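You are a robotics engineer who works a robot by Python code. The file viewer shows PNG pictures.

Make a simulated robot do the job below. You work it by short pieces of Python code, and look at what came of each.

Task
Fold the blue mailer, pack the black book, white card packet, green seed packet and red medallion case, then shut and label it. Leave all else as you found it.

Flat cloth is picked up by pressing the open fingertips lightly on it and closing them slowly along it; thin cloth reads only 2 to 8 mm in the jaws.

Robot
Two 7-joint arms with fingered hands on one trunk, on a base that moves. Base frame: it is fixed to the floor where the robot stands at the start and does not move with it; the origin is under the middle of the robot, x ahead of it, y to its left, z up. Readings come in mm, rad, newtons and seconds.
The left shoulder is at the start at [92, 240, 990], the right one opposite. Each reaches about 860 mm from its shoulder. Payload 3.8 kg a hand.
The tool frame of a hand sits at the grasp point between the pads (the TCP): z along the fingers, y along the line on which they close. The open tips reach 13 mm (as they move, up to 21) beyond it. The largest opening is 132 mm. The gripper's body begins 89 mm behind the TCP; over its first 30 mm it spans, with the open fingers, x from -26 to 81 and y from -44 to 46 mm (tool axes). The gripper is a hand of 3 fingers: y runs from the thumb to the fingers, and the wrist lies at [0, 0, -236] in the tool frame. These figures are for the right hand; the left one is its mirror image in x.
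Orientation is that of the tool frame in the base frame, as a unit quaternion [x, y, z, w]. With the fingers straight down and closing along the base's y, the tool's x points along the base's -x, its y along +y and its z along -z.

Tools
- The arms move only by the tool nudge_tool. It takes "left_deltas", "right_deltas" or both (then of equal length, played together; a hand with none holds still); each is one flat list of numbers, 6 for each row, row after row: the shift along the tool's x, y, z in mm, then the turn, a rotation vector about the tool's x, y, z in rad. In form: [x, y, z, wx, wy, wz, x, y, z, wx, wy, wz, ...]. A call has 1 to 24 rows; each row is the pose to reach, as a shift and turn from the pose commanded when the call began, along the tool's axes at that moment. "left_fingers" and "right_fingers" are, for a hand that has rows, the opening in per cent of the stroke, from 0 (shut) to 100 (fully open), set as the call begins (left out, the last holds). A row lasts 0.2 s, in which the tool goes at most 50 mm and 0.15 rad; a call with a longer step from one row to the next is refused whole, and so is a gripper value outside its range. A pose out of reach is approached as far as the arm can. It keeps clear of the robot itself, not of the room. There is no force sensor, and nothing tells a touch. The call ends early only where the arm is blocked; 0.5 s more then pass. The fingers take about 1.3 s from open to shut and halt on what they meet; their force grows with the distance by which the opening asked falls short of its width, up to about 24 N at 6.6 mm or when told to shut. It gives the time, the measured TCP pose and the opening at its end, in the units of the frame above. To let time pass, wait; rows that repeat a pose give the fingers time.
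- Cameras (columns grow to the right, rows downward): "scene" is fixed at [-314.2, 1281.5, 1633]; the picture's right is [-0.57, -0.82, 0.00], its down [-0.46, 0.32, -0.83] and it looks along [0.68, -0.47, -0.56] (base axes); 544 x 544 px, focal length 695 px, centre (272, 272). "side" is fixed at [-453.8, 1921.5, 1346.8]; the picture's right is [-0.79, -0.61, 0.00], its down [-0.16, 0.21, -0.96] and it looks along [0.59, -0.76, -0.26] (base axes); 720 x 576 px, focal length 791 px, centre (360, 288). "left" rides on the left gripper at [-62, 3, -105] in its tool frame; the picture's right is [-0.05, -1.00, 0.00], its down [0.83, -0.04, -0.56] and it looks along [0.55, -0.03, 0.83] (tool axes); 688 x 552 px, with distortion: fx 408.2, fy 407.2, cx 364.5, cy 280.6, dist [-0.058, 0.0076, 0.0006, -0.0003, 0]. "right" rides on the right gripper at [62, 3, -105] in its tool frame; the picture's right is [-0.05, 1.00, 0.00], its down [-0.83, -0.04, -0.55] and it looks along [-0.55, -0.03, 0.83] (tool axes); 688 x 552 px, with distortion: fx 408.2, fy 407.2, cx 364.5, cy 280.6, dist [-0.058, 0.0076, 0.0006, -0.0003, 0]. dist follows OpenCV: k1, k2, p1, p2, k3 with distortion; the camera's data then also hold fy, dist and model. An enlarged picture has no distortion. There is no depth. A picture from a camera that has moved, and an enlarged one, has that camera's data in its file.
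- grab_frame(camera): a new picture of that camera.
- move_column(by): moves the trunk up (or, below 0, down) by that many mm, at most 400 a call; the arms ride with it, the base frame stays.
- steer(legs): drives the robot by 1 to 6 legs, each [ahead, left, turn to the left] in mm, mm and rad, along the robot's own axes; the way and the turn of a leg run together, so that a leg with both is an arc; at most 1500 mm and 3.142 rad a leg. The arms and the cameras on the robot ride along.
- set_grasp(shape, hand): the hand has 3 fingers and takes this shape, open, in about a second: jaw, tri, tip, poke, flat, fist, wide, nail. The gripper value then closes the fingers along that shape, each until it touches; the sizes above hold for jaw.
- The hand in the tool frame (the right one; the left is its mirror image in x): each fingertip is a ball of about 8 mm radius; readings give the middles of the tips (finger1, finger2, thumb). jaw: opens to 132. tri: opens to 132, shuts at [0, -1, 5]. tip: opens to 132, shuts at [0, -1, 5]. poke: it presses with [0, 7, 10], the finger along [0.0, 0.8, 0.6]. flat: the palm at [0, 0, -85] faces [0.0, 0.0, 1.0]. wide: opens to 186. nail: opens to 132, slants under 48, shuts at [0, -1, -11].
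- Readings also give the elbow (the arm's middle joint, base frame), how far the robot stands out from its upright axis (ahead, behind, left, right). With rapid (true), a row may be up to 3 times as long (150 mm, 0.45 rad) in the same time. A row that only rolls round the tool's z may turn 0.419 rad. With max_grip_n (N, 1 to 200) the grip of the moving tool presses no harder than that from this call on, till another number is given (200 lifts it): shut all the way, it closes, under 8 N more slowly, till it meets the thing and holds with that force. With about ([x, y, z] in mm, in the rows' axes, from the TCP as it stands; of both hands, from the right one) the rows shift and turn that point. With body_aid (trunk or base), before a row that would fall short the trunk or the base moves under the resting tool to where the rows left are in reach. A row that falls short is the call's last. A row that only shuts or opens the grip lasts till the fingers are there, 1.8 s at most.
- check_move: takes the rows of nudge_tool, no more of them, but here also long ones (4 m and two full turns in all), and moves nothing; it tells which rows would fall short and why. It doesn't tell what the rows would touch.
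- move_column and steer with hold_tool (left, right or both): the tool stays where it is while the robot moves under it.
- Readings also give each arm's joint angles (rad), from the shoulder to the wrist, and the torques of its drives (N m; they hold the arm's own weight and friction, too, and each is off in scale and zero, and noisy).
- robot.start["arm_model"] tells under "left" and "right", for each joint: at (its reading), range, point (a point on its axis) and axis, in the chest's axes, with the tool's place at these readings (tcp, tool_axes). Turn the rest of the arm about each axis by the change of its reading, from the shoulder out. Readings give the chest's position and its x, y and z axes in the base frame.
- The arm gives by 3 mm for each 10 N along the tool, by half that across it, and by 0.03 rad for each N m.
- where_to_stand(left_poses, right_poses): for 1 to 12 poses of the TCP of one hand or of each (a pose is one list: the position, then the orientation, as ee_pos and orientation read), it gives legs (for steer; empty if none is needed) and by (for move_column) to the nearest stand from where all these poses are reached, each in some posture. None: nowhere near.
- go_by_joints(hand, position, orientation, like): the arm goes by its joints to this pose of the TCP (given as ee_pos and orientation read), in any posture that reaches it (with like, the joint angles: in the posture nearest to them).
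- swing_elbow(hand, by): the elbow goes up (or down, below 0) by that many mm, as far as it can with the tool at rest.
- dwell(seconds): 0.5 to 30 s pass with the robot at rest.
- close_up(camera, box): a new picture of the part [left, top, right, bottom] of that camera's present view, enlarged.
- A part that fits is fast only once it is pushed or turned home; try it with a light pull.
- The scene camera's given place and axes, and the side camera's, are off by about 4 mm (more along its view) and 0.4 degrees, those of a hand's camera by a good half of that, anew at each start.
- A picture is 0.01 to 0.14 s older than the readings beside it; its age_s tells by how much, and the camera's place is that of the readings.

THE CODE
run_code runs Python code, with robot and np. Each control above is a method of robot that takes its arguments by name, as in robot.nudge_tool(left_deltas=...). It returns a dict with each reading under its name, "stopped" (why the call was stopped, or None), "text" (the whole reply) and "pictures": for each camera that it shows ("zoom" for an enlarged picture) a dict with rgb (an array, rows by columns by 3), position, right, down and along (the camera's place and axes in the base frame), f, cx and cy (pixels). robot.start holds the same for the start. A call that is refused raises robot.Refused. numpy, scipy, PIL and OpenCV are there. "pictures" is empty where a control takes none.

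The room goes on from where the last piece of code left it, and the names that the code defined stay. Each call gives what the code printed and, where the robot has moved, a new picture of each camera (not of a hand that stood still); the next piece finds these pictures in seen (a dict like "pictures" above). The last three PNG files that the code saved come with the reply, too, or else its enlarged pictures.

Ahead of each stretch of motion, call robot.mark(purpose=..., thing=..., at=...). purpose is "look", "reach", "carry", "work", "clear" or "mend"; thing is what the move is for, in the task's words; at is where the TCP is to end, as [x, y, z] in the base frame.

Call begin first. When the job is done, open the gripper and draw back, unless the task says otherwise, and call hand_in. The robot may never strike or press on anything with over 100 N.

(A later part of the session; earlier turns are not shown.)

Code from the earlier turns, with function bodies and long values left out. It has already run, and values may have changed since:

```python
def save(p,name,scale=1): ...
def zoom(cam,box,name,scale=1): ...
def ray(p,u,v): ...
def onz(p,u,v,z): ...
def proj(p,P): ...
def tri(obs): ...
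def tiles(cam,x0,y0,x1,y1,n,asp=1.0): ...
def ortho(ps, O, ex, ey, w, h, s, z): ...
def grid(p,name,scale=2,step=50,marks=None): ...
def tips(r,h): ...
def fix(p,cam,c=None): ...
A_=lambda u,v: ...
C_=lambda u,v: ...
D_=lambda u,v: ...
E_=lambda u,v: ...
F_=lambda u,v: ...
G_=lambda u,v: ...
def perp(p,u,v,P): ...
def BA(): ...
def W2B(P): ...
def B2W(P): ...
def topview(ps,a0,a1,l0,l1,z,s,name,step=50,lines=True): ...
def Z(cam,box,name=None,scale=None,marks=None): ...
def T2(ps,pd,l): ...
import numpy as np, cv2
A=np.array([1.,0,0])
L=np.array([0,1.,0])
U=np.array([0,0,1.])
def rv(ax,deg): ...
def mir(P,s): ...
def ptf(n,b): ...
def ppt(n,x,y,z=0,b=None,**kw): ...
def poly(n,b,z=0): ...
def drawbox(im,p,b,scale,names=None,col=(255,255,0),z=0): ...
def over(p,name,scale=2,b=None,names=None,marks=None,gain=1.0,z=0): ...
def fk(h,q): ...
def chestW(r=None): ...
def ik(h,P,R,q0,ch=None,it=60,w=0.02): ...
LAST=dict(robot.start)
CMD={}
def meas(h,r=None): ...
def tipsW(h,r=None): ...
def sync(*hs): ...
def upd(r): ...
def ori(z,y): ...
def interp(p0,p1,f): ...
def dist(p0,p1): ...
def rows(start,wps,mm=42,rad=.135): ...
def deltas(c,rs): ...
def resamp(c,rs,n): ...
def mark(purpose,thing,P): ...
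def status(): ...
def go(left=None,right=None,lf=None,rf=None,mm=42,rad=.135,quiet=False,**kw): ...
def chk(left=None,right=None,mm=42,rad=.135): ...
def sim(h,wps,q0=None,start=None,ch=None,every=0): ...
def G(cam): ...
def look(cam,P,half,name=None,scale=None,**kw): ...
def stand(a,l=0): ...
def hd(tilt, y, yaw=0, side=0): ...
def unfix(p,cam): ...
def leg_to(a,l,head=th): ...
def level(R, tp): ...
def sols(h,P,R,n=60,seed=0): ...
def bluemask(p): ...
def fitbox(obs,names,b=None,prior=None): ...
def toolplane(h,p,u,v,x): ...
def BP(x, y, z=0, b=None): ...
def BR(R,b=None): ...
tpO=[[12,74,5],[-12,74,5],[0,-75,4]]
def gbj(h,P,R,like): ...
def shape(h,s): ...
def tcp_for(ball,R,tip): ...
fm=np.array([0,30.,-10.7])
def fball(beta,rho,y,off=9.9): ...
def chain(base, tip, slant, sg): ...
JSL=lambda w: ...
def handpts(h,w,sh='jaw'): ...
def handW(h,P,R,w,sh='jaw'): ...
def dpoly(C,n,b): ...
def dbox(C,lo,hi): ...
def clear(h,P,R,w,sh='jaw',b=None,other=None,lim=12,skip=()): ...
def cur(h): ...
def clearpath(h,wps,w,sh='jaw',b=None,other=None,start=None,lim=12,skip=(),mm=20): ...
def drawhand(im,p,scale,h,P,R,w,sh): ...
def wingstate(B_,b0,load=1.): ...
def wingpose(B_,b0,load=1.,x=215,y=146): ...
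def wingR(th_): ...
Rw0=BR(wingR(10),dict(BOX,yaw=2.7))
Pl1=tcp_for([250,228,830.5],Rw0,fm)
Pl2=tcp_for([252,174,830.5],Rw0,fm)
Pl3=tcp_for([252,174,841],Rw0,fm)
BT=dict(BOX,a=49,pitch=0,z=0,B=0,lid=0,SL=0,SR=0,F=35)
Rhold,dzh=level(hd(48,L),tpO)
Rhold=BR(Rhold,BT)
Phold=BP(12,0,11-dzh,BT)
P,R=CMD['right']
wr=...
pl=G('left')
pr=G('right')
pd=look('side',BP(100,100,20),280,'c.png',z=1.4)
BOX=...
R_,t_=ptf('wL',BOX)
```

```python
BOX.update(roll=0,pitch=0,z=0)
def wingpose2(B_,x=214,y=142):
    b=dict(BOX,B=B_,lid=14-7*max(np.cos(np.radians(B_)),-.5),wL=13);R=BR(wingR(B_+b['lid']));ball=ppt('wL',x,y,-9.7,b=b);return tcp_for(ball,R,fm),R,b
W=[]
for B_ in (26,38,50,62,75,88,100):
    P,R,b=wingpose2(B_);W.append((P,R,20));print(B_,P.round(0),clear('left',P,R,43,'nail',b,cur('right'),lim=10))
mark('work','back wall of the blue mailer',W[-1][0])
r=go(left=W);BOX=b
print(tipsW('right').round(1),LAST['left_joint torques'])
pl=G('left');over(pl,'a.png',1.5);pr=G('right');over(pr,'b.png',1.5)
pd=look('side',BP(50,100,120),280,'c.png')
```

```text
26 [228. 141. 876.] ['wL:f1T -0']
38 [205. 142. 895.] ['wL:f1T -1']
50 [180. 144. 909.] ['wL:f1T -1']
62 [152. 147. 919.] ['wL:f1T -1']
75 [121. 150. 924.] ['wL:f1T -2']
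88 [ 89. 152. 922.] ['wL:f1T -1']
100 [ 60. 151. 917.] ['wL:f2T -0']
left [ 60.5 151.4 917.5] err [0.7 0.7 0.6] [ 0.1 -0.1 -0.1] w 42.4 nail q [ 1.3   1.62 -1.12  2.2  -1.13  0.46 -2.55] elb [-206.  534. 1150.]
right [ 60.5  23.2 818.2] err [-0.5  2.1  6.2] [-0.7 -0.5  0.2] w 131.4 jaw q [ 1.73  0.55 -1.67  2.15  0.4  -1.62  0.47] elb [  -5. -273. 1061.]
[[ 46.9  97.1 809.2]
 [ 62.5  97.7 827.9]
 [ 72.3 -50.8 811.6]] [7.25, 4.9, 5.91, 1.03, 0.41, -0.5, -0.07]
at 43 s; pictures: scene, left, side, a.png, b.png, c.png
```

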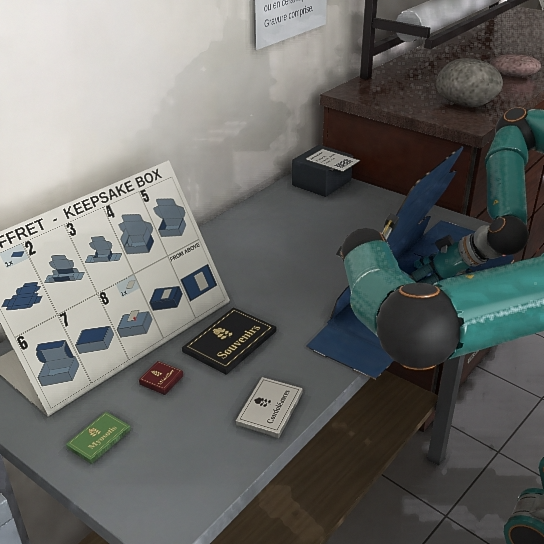

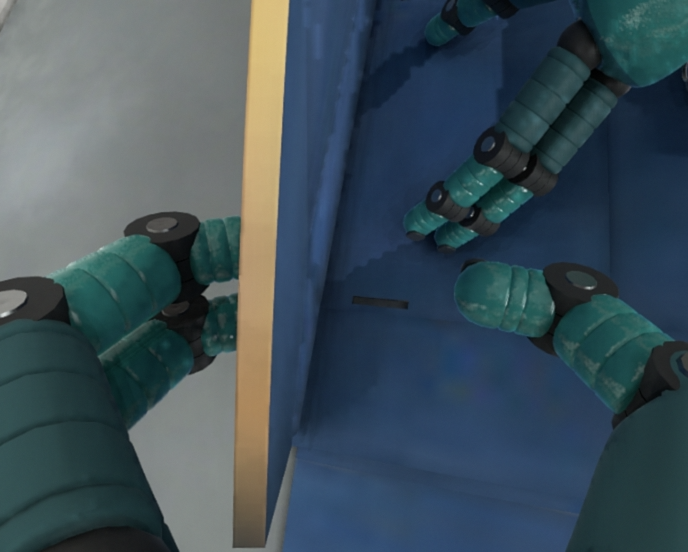

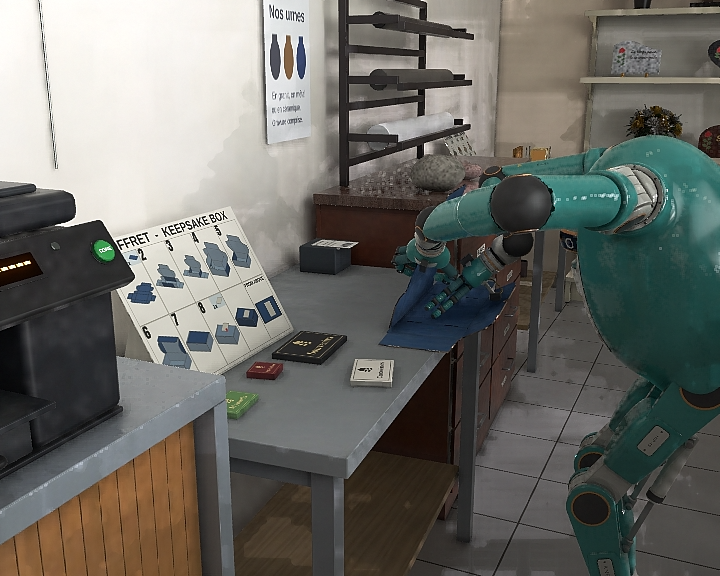

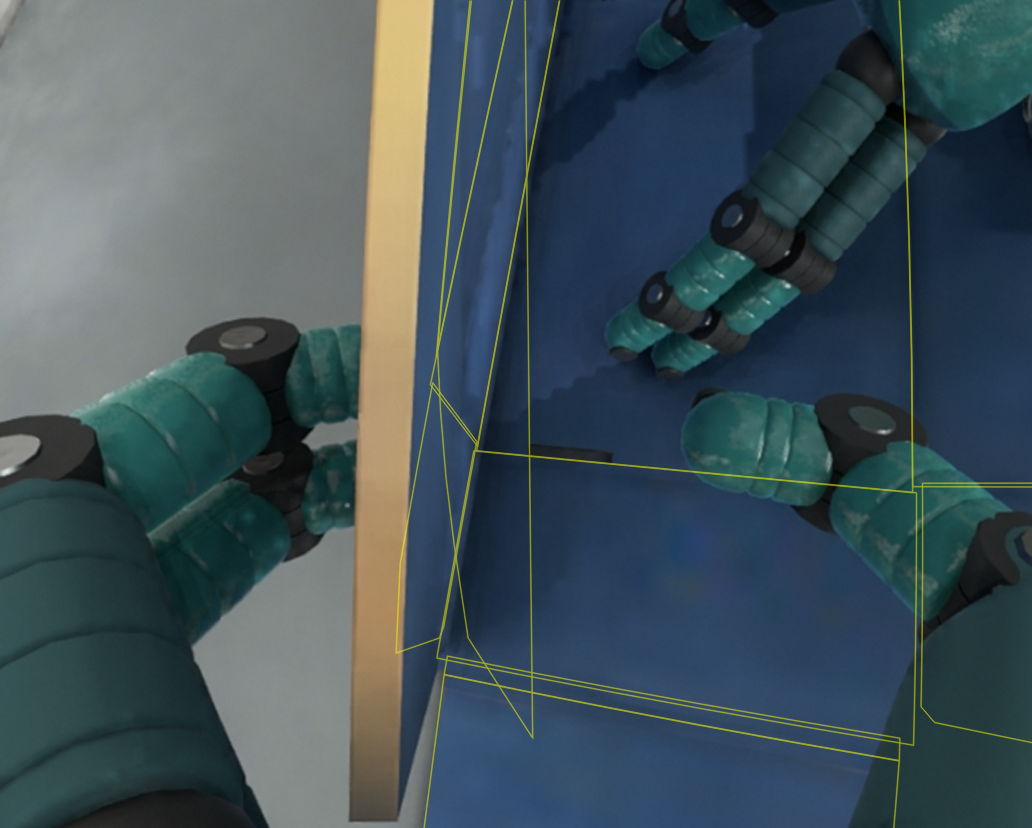

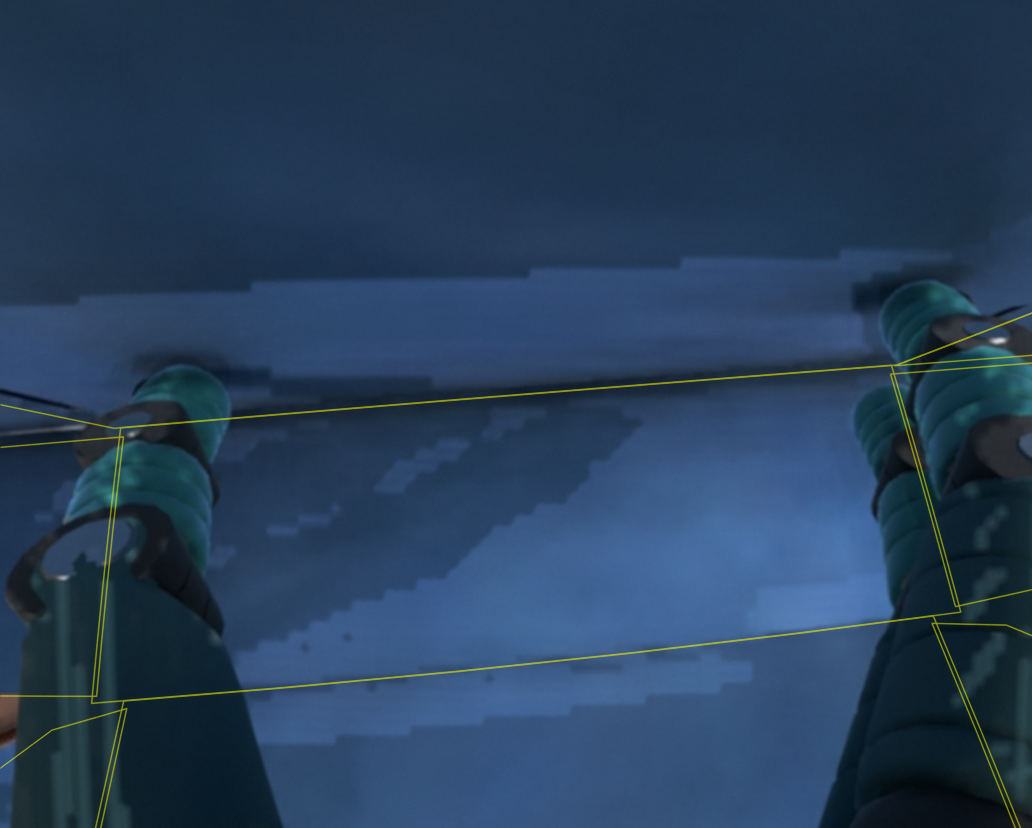

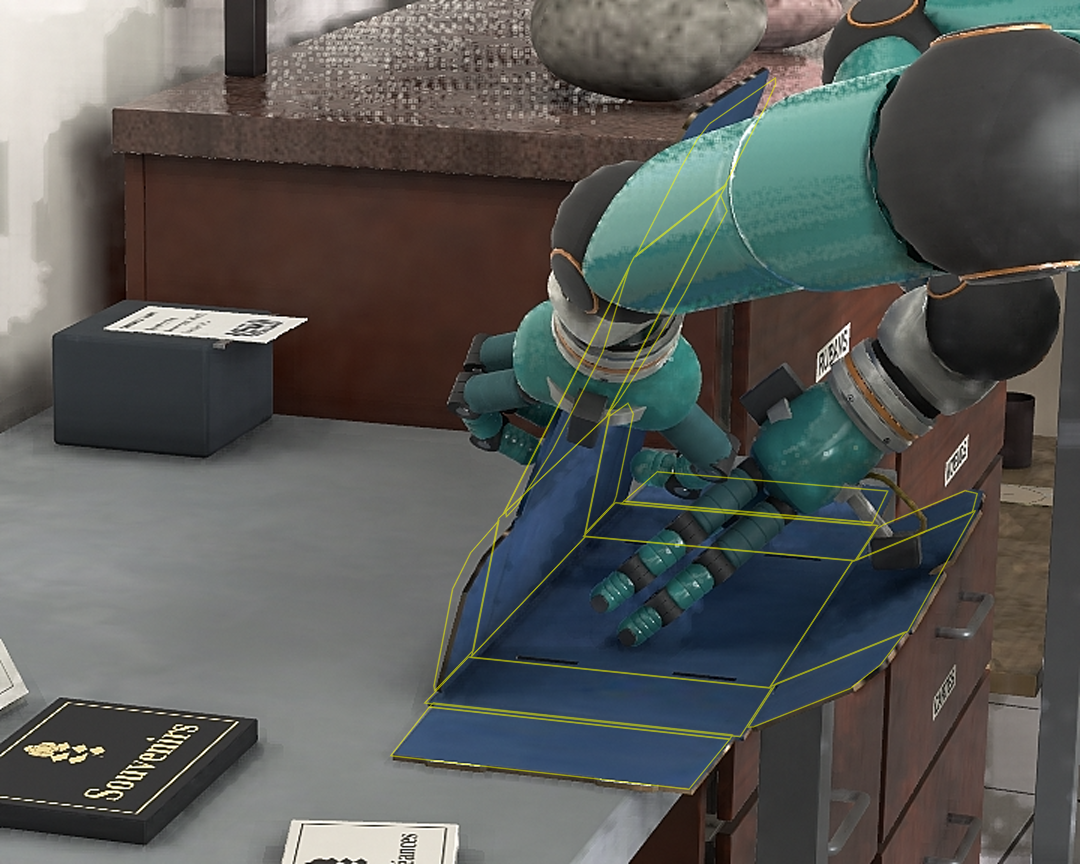

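```python
ps=look('scene',BP(50,0,200),200);over(ps,'a.png',2,gain=1.3)
pd2=look('side',BP(70,150,50),90);over(pd2,'b.png',1.5,gain=1.4)
b=fitbox([(pd,1.5,464,593,'eBL',(138.8,194.8,0)),(pd,1.5,513,518,'B',(156.7,121,0)),(pl,1.5,374,820,'wL',(224.7,181,0)),(pd,1.5,768,69,'tuck',(383.3,-86,0))],['B','lid','wL'])
```

```text
{'B': 106.1, 'lid': 5.6, 'wL': 2.0} res [ 0.3  2.7 22.9  1.1]
at 43 s; pictures: a.png, b.png
```

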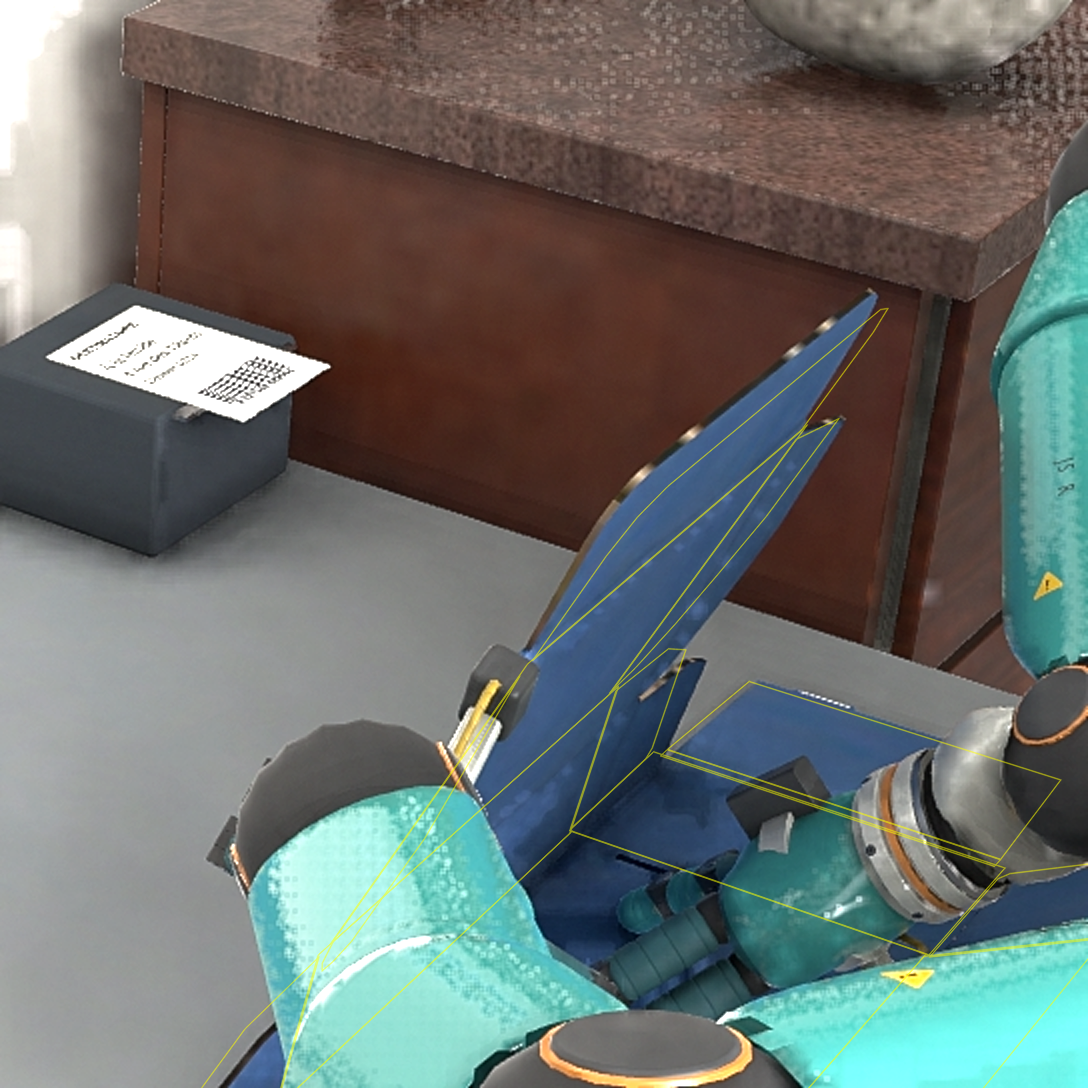

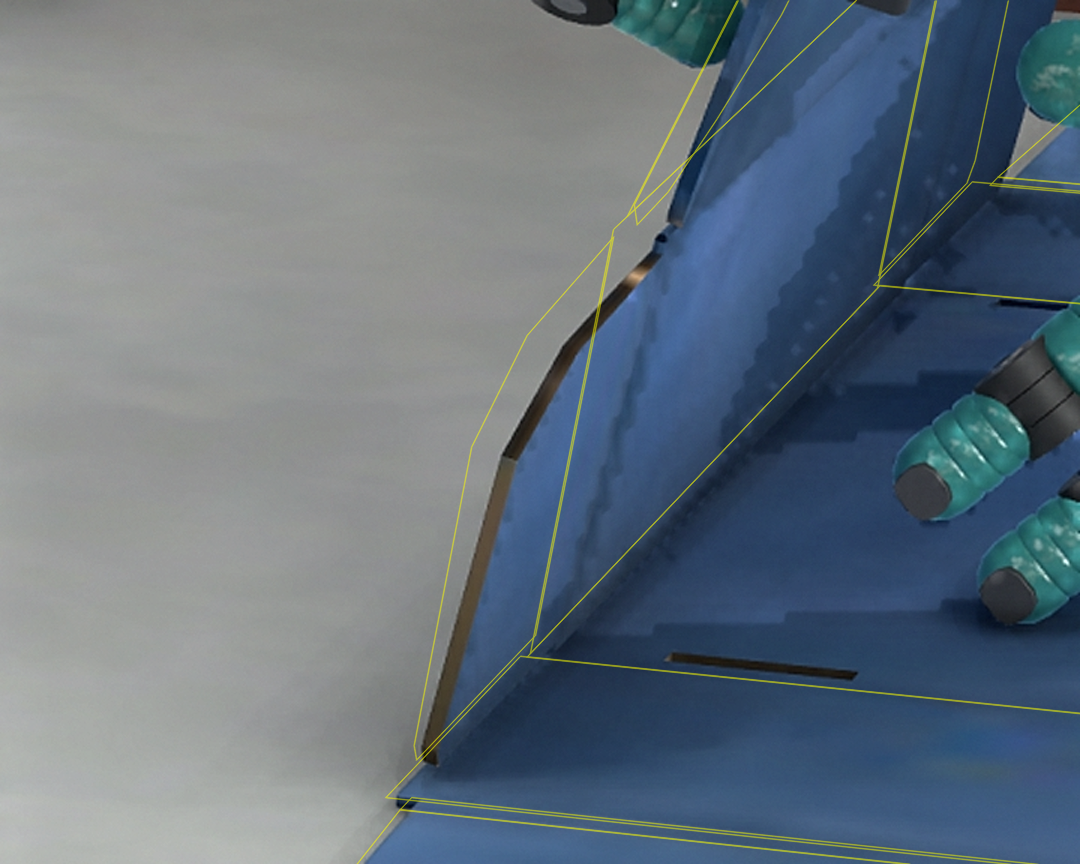

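```python
BOX.update(B=106,lid=6,wL=5,a=46.5)
R_,t_=ptf('wL',BOX);print(((tipsW('left')-t_)@R_).round(1))
# rotate the present hand position about the back hinge
def about(P,axis_pt,axis,deg): return axis_pt+rv(axis,deg)@(P-axis_pt)
hb=ppt('base',79.2,0);axB=-BR(np.eye(3))[:,1]
P0,R0=CMD['left'];ball0=P0+R0@fm
def pB(d,roll=0): R=rv(R0[:,2],roll)@R0;return about(ball0,hb,axB,d)-R@fm,R
P,R=pB(14);print(clear('left',P,R,43,'nail',dict(BOX,B=120),cur('right')),clear('right',*cur('right'),b=dict(BOX,B=120)))
r=go(left=[(*pB(7),20),(*pB(14),20)])
BOX['B']=120
pd2=look('side',BP(50,150,50),90);over(pd2,'a.png',1.5,gain=1.4)
pd=look('side',BP(50,100,120),280,'b.png')
```

```text
[[221.6 134.8 -11.6]
 [204.5 150.9 -10.6]
 [220.2 143.5  49.7]]
['wL:f2T -2'] ['base:f1T -2', 'F:cam 1', 'table:f1T 0']
left [ 29.  150.3 904.2] err [-0.6  0.8 -0.4] [ 0.  -0.2 -0.1] w 43.7 nail q [ 1.25  1.68 -1.15  2.3  -1.2   0.38 -2.5 ] elb [-218.  537. 1152.]
right [ 60.4  23.3 818.3] err [-0.6  2.2  6.3] [-0.6 -0.5  0.3] w 132.3 jaw q [ 1.73  0.55 -1.67  2.15  0.4  -1.62  0.47] elb [  -6. -272. 1062.]
at 44 s; pictures: scene, left, side, a.png, b.png
```

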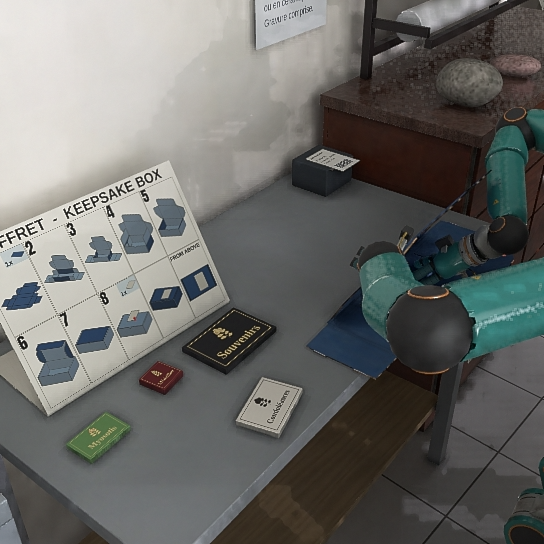

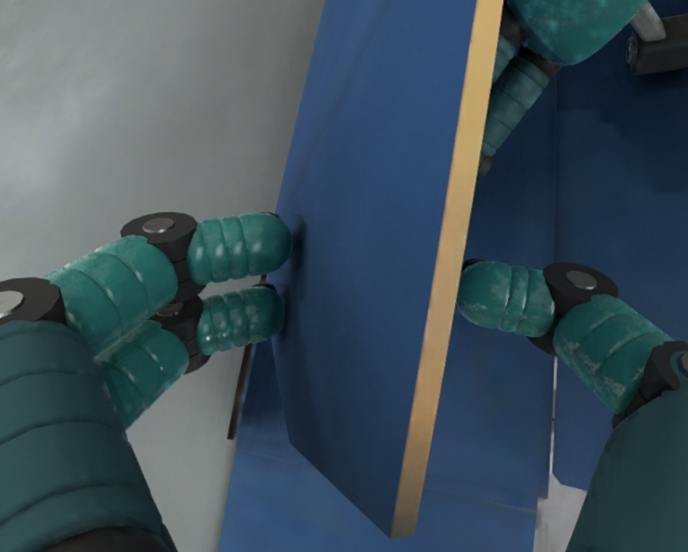

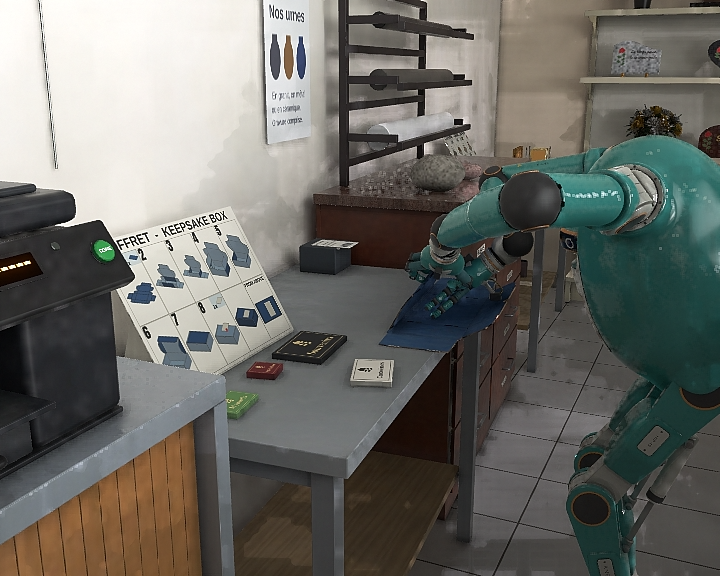

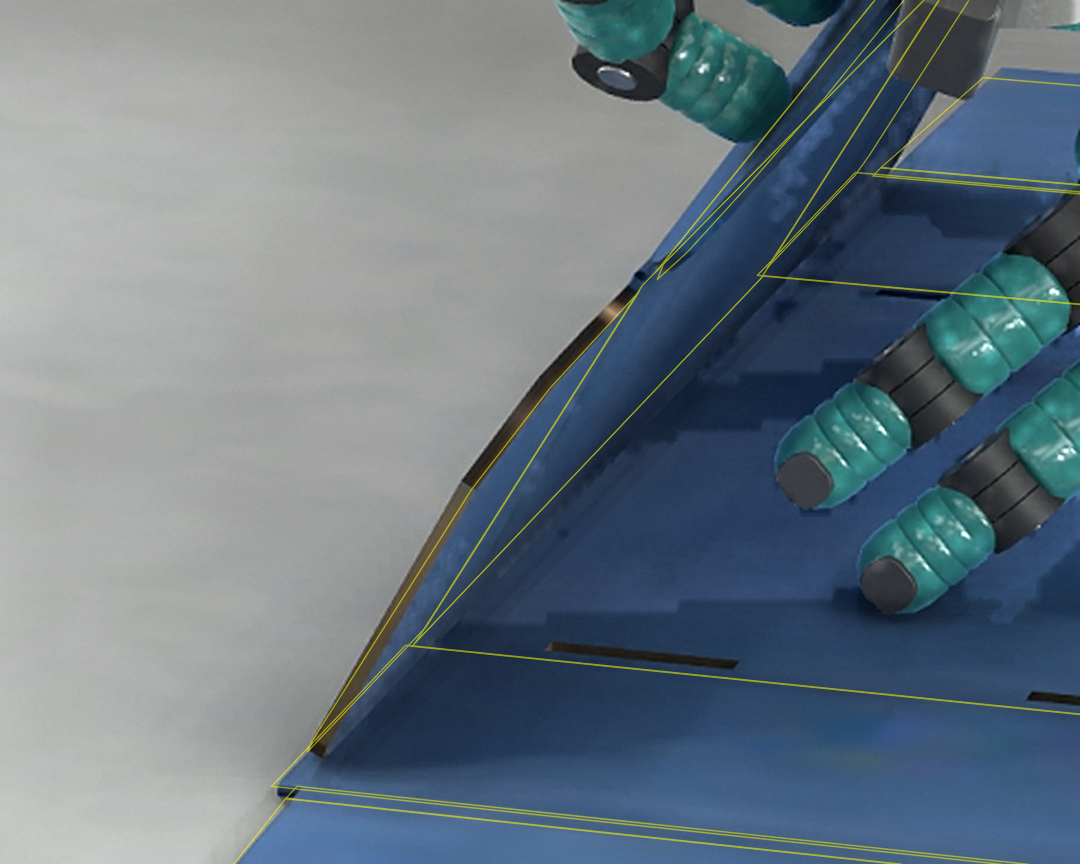

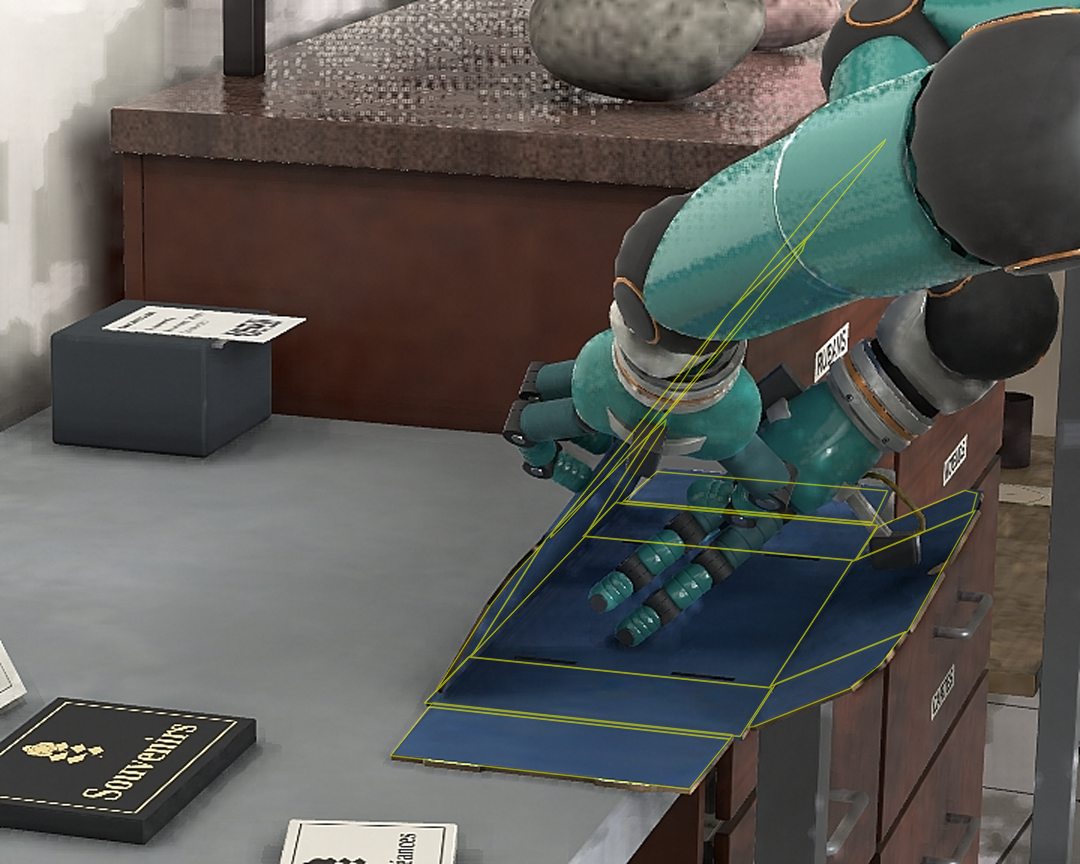

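```python
r=go(left=[(*pB(d),25) for d in (4,-8,-20,-29)])
BOX.update(B=88,lid=0,wL=0)
pd2=look('side',BP(70,150,50),90);over(pd2,'a.png',1.5,gain=1.4)
pd=look('side',BP(50,100,120),280,'b.png');pl=G('left');over(pl,'c.png',1.5)
```

```text
left [126.2 153.6 918.4] err [-0.6  0.4  0.8] [-0.  -0.  -0.3] w 42.7 nail q [ 1.34  1.47 -1.09  1.93 -1.03  0.59 -2.67] elb [-167.  516. 1122.]
right [ 60.5  23.  818.3] err [-0.5  1.9  6.3] [-0.6 -0.6  0.1] w 131.2 jaw q [ 1.73  0.55 -1.67  2.15  0.4  -1.61  0.47] elb [  -7. -273. 1064.]
at 45 s; pictures: scene, left, side, a.png, b.png, c.png
```

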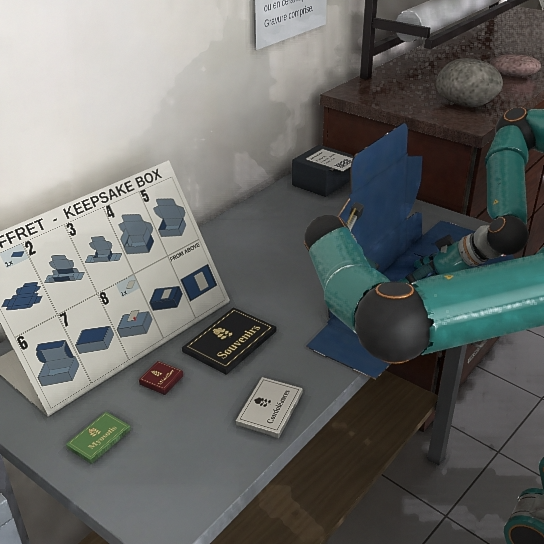

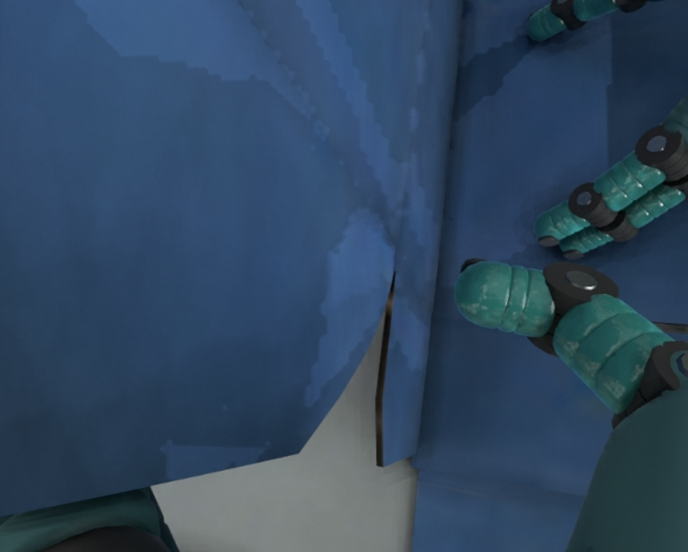

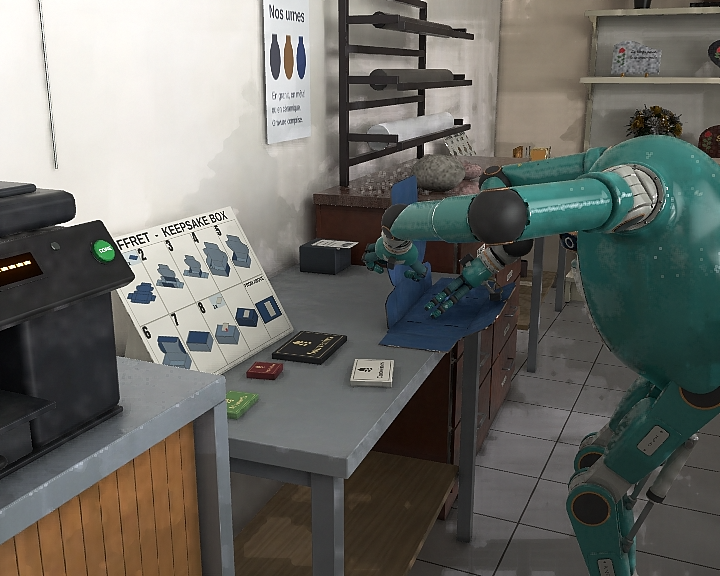

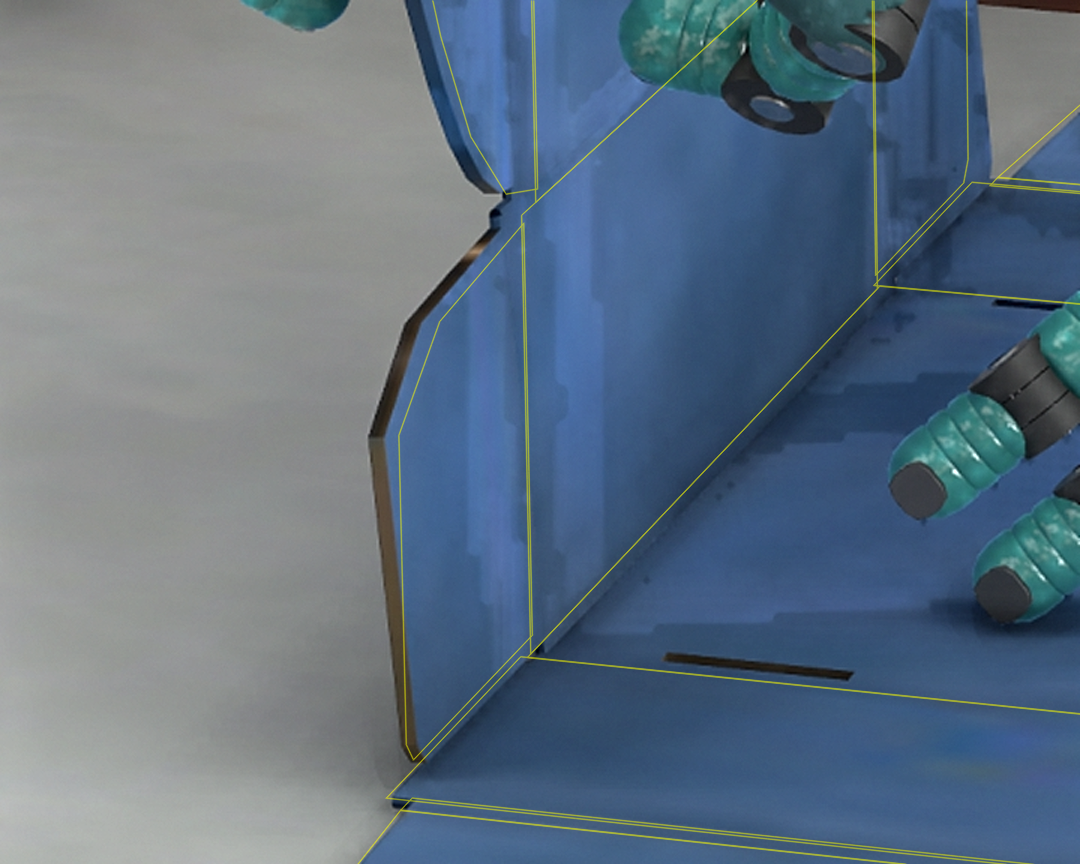

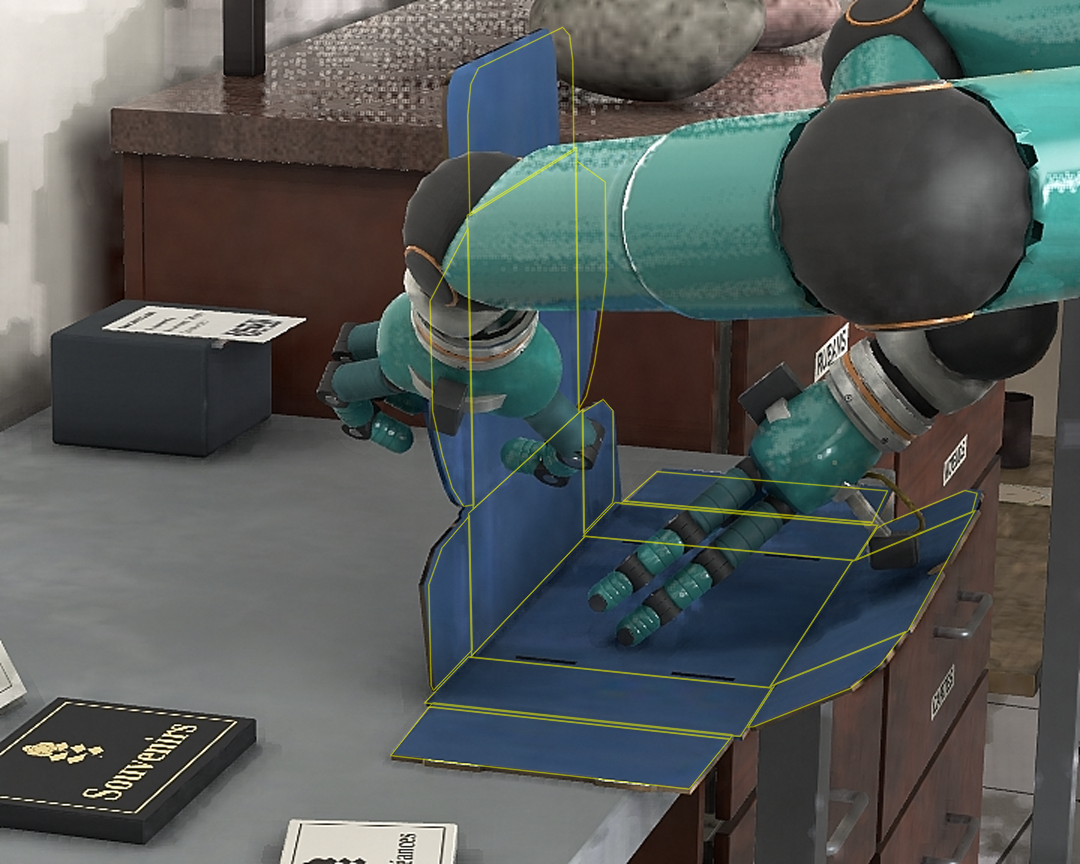

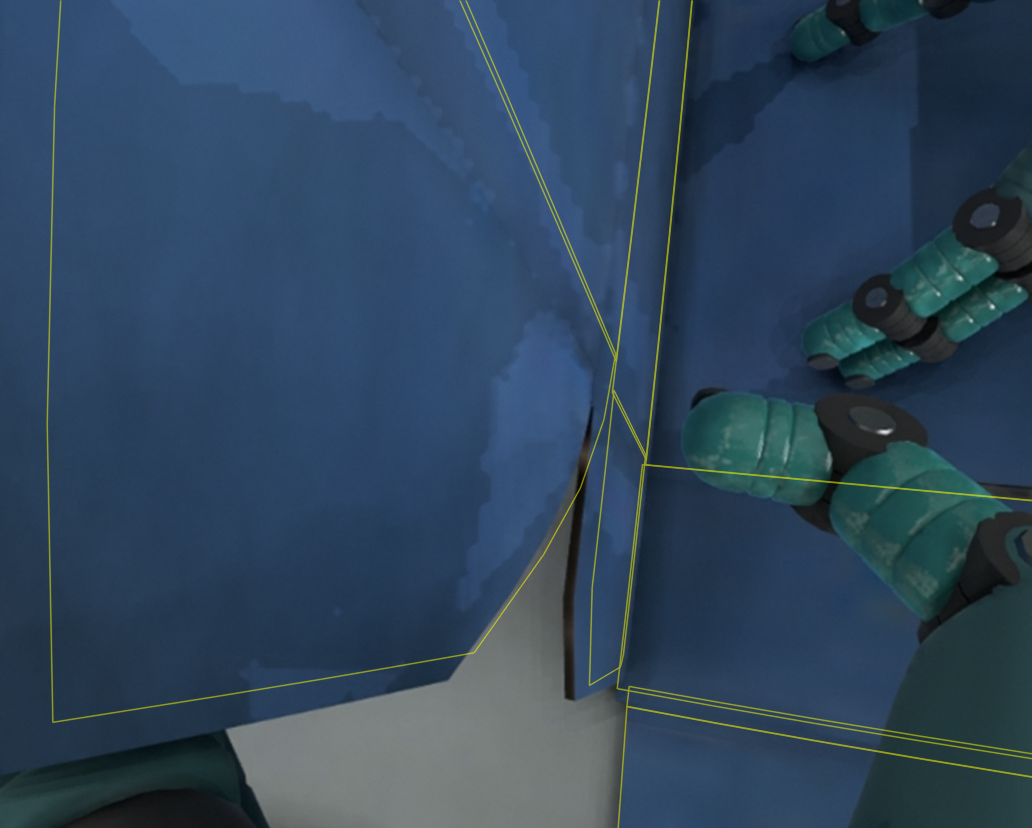

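```python
mark('work','back wall of the blue mailer',pB(20)[0])
r=go(left=[(*pB(d),28) for d in (-18,-7,4,14,20)],quiet=True)
pd2=look('side',BP(50,150,50),90);over(pd2,'a.png',1.5,gain=1.4,b=dict(BOX,B=124,lid=6))
r=go(left=[(*pB(d),28) for d in (9,-3,-15,-25)])
BOX.update(B=89)
pd2=look('side',BP(70,150,50),90);over(pd2,'b.png',1.5,gain=1.4)
```

```text
left [117.3 153.9 917.8] err [-0.4  1.  -1.8] [ 0.  -0.2 -0.1] w 42.9 nail q [ 1.38  1.51 -1.13  1.98 -1.02  0.56 -2.66] elb [-169.  519. 1130.]
right [ 60.4  23.  818.4] err [-0.6  1.9  6.4] [-0.6 -0.6  0.1] w 131.8 jaw q [ 1.74  0.55 -1.66  2.16  0.41 -1.63  0.47] elb [  -8. -274. 1062.]
at 49 s; pictures: scene, left, side, a.png, b.png
```

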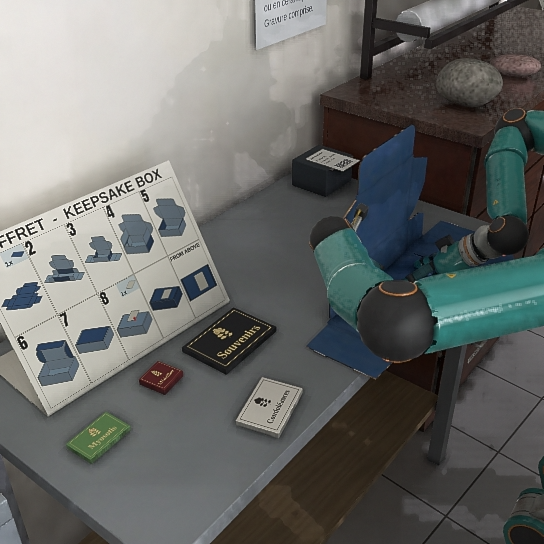

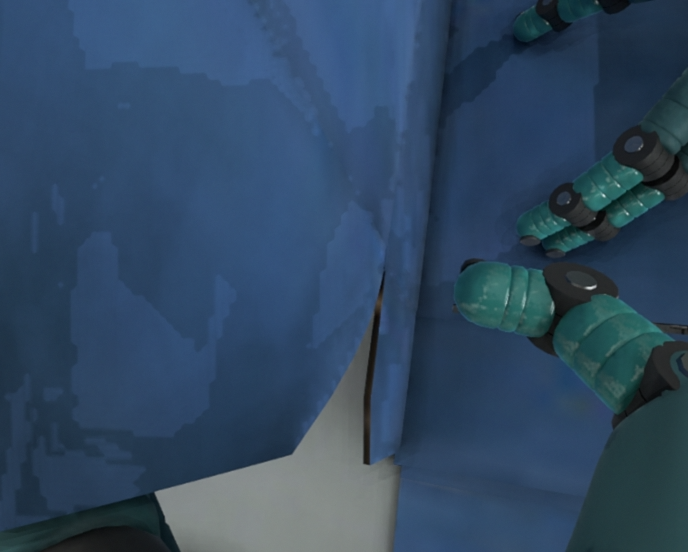

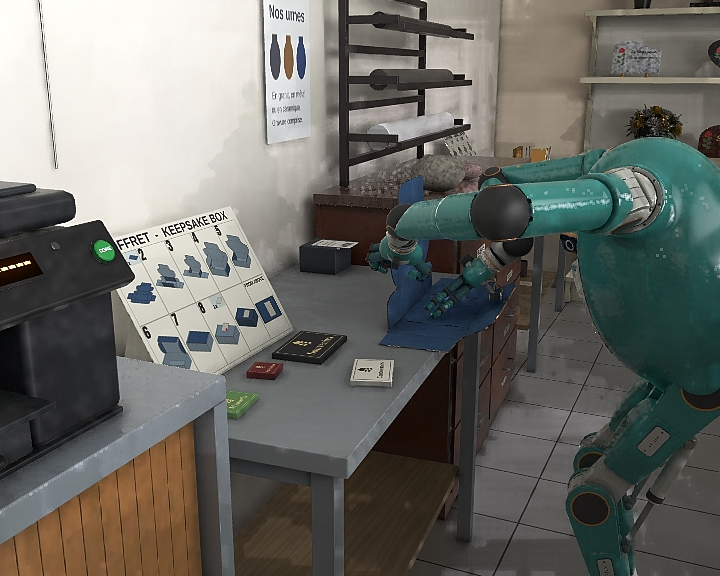

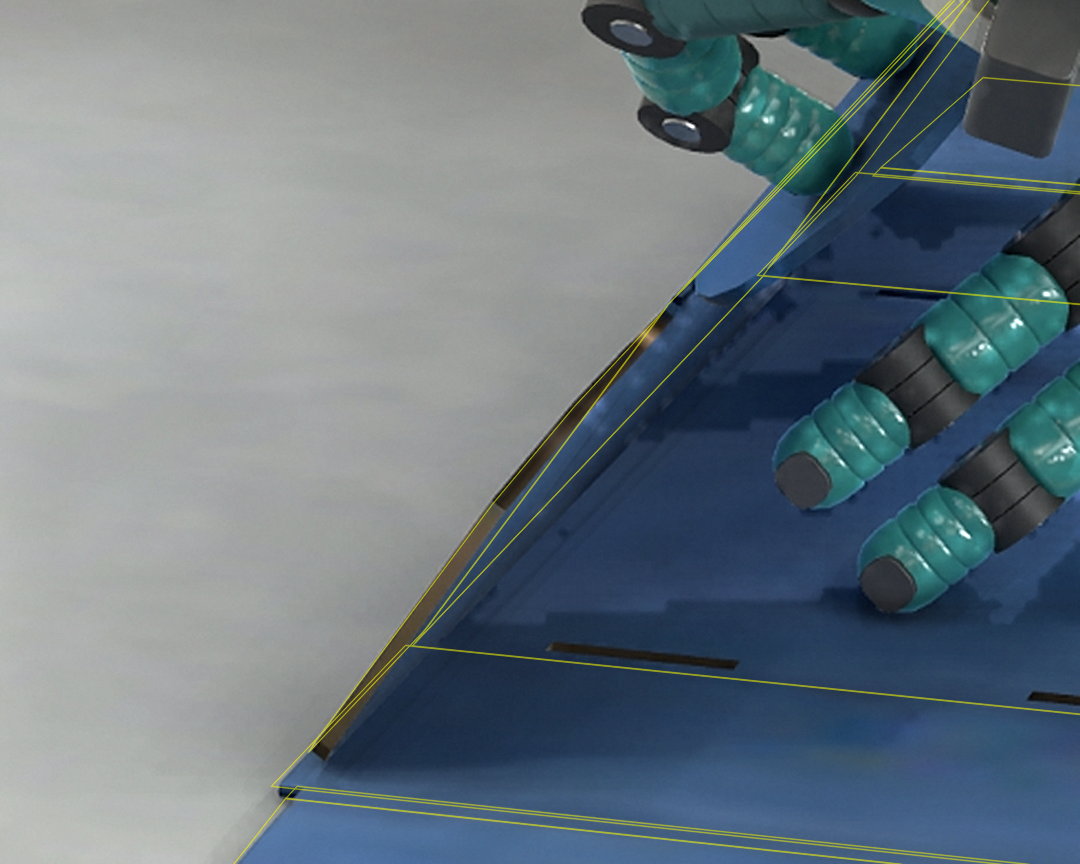

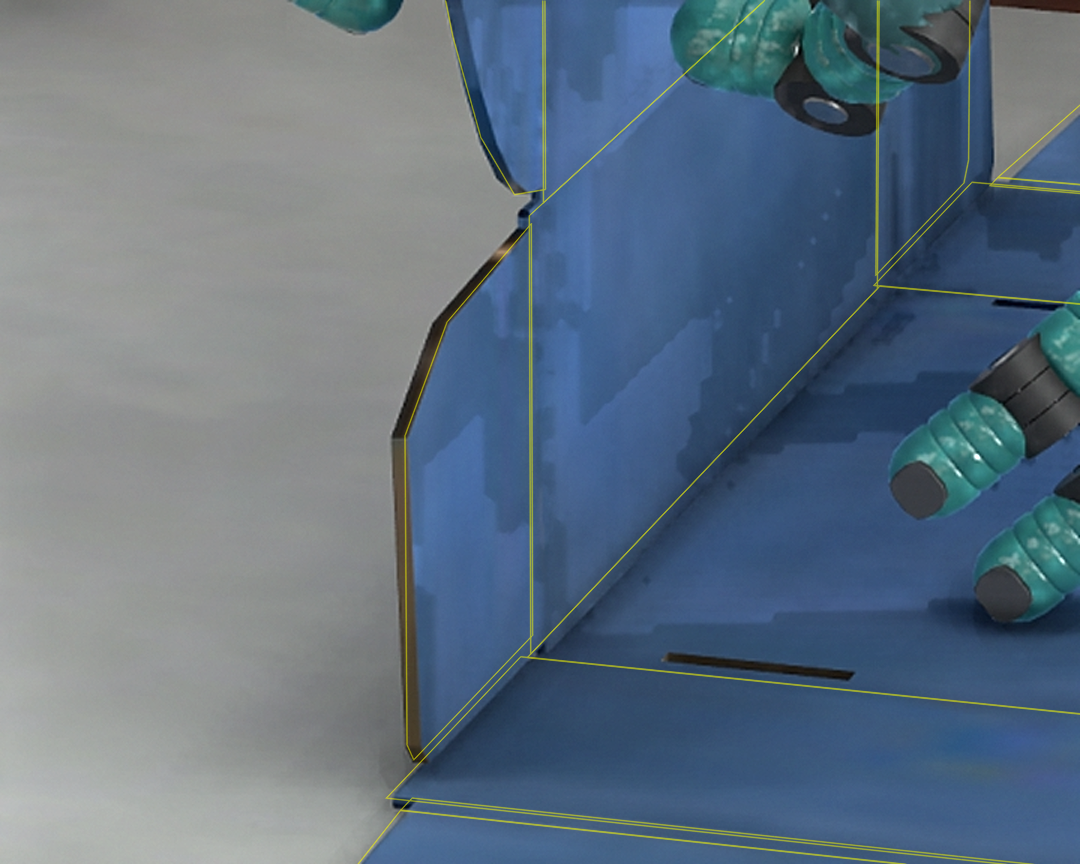

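```python
BOX.update(B=88,lid=0,wL=0,SL=0,SR=0,F=33)
Rhold,dzh=level(hd(8,L),tpO);Rhold=BR(Rhold);Phold=BP(22,-36,11-dzh);hold=(Phold,Rhold,132,'jaw')
print(clear('right',*hold,skip=('base','table')))
def earpose(n,eps,b=None,d=57,hgt=36,zt=None,lag=0.,ymax=200):
    b=dict(b or BOX);b[n]=eps;sx=1 if n[1]=='B' else -1;sy=1 if n[2]=='L' else -1
    ball=ppt(n,sx*(79.2+hgt),sy*(119.8+d),-9.7,b=b);bb=dict(b);bb[n]=min(eps*(1-lag),ymax);nout=-ptf(n,bb)[0][:,2]
    R=ori(zt,nout);return tcp_for(ball,R,fm),R,b
def zear(eps): f=min(eps/110,1);return np.array([0.26,-0.74,-0.62])*(1-f)+np.array([0.25,-0.42,-0.87])*f
W=[]
for e_ in (-12,5,25,45,65,85,105,120,130):
    P,R,b=earpose('eBL',e_,zt=zear(max(e_,0)),lag=.1);W.append((P,R,22));print(e_,P.round(0),clear('left',P,R,43,'nail',dict(b,eBL=max(e_,0)),hold,lim=10))
pre=[(CMD['left'][0]+np.array([3,22,-35]),None)]
clearpath('left',pre+W[:1],43,'nail',lim=8)
sim('left',pre+W)
P,R=CMD['right']
wr=[(P+U*22,R,12),(Phold+np.array([-6,5,16]),Rhold,20),(Phold+U*6,Rhold,12),(Phold-U*6.5,Rhold,6)]
clearpath('right',wr,132,skip=('base','table'),lim=6)
```

```text
['SR:thT 6']
-12 [115. 183. 824.] []
5 [ 99. 183. 829.] ['eBL:f1T 0']
25 [ 80. 177. 833.] ['eBL:f1T -0']
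45 [ 66. 163. 837.] ['eBL:f1T -0']
65 [ 58. 144. 841.] ['eBL:f1T -1']
85 [ 58. 122. 844.] ['eBL:f1T -1']
105 [ 68. 102. 845.] ['eBL:f1T -2', 'wL:cam 3', 'other f2p:thm 8']
120 [ 79.  89. 845.] ['eBL:f1T -2', 'wL:cam -6', 'other f2p:thm 5']
130 [ 89.  82. 845.] ['eBL:f1T -2', 'wL:cam -11', 'other f2p:thT 14']
   [119. 160. 908.] ['wL:f1p 5']
left rows 23 worst 0.1 margins [1.56 1.08 1.46 0.31 0.99 0.95 0.13] end q [ 1.4   1.13 -1.07  2.08 -1.87  1.05  0.21] elbow [ -93.  454. 1062.]
   [ 61.  21. 823.] ['F:cam 1']
   [ 70. -17. 811.] ['SR:thT 5']
at 49 s; pictures: none, as the robot has not moved
```

```python
tp80=[[12,61,5.4],[-12,61,5.4],[0,-62,4]]
Rhold,dzh=level(hd(8,L),tp80);Rhold=BR(Rhold);Phold=BP(22,-48,11-dzh);hold=(Phold,Rhold,106,'jaw')
def zear(eps): f=min(eps/110,1);return np.array([0.26,-0.74,-0.62])*(1-f)+np.array([0.42,-0.5,-0.76])*f
W=[]
for e_ in (-12,5,25,45,65,85,105,120,130):
    P,R,b=earpose('eBL',e_,zt=zear(max(e_,0)),lag=.15);W.append((P,R,22));print(e_,P.round(0),clear('left',P,R,43,'nail',dict(b,eBL=max(e_,0)),hold,lim=10))
pre=[(CMD['left'][0]+np.array([-3,20,-35]),None)]
clearpath('left',pre+W[:1],43,'nail',lim=8)
sim('left',pre+W)
P,R=CMD['right']
wr=[(P+U*22+A*4,R,12),(Phold+np.array([-6,5,16]),Rhold,20),(Phold+U*6,Rhold,12),(Phold-U*6.5,Rhold,6)]
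```

```text
-12 [115. 183. 824.] []
5 [ 99. 183. 829.] ['eBL:f1T 0']
25 [ 81. 176. 832.] ['eBL:f1T -0']
45 [ 66. 163. 836.] ['eBL:f1T -1']
65 [ 57. 145. 840.] ['eBL:f1T -1']
85 [ 56. 123. 843.] ['eBL:f1T -2']
105 [ 63. 102. 846.] ['eBL:f1T -2']
120 [ 73.  88. 849.] ['eBL:f1T -3', 'other f2p:thm 10']
130 [ 83.  81. 850.] ['eBL:f1T -4', 'other f2p:thm 10']
   [117. 160. 908.] ['wL:f1p 4']
   [116. 166. 896.] ['wL:f1T 6']
   [115. 173. 885.] ['wL:f1T 6']
left rows 21 worst 0.0 margins [1.71 1.05 1.47 0.21 0.68 1.   0.14] end q [ 1.13  1.12 -0.85  2.23 -2.18  1.01  0.08] elbow [-132.  474. 1013.]
at 49 s; pictures: none, as the robot has not moved
```

```python
pre=[(CMD['left'][0]+np.array([1,20,-35]),None)]
mark('reach','left back ear of the blue mailer',W[0][0])
go(left=pre+[W[0]],right=wr,rf=80)
print(tipsW('right').round(1))
mark('work','left back ear of the blue mailer',W[-1][0])
go(left=W[1:]);BOX['eBL']=130
pl=G('left');over(pl,'a.png',1.5,gain=1.3);pr=G('right');over(pr,'b.png',1.5,gain=1.3)
pd=look('side',BP(30,100,50),170,'c.png',gain=1.3)
```

```text
left [116.1 182.3 824.6] err [ 0.7 -0.4  0.2] [0.  0.1 0.1] w 42.5 nail q [ 1.11  1.4  -1.05  1.82 -0.95  0.56 -2.92] elb [-173.  519. 1072.]
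right [ 69.6 -27.2 817.2] err [-0.7  2.   6.2] [-0.2 -0.4  0.3] w 104.2 jaw q [ 1.78  0.74 -1.42  1.85  1.33 -1.38 -0.09] elb [ -13. -326. 1102.]
[[ 55.5  33.1 812.3]
 [ 80.2  33.8 815.2]
 [ 73.2 -88.6 811.3]]
left [ 81.1  81.2 852.3] err [-1.6  0.4  2.2] [-0.1  0.3  0. ] w 42.2 nail q [ 1.28  1.2  -1.06  2.24 -2.19  0.88  0.18] elb [-122.  479. 1052.]
right [ 69.4 -27.5 817.5] err [-0.9  1.6  6.5] [-0.4 -0.5  0.3] w 105.9 jaw q [ 1.77  0.74 -1.42  1.85  1.32 -1.38 -0.09] elb [ -13. -325. 1101.]
at 56 s; pictures: scene, right, left, side, a.png, b.png, c.png
```

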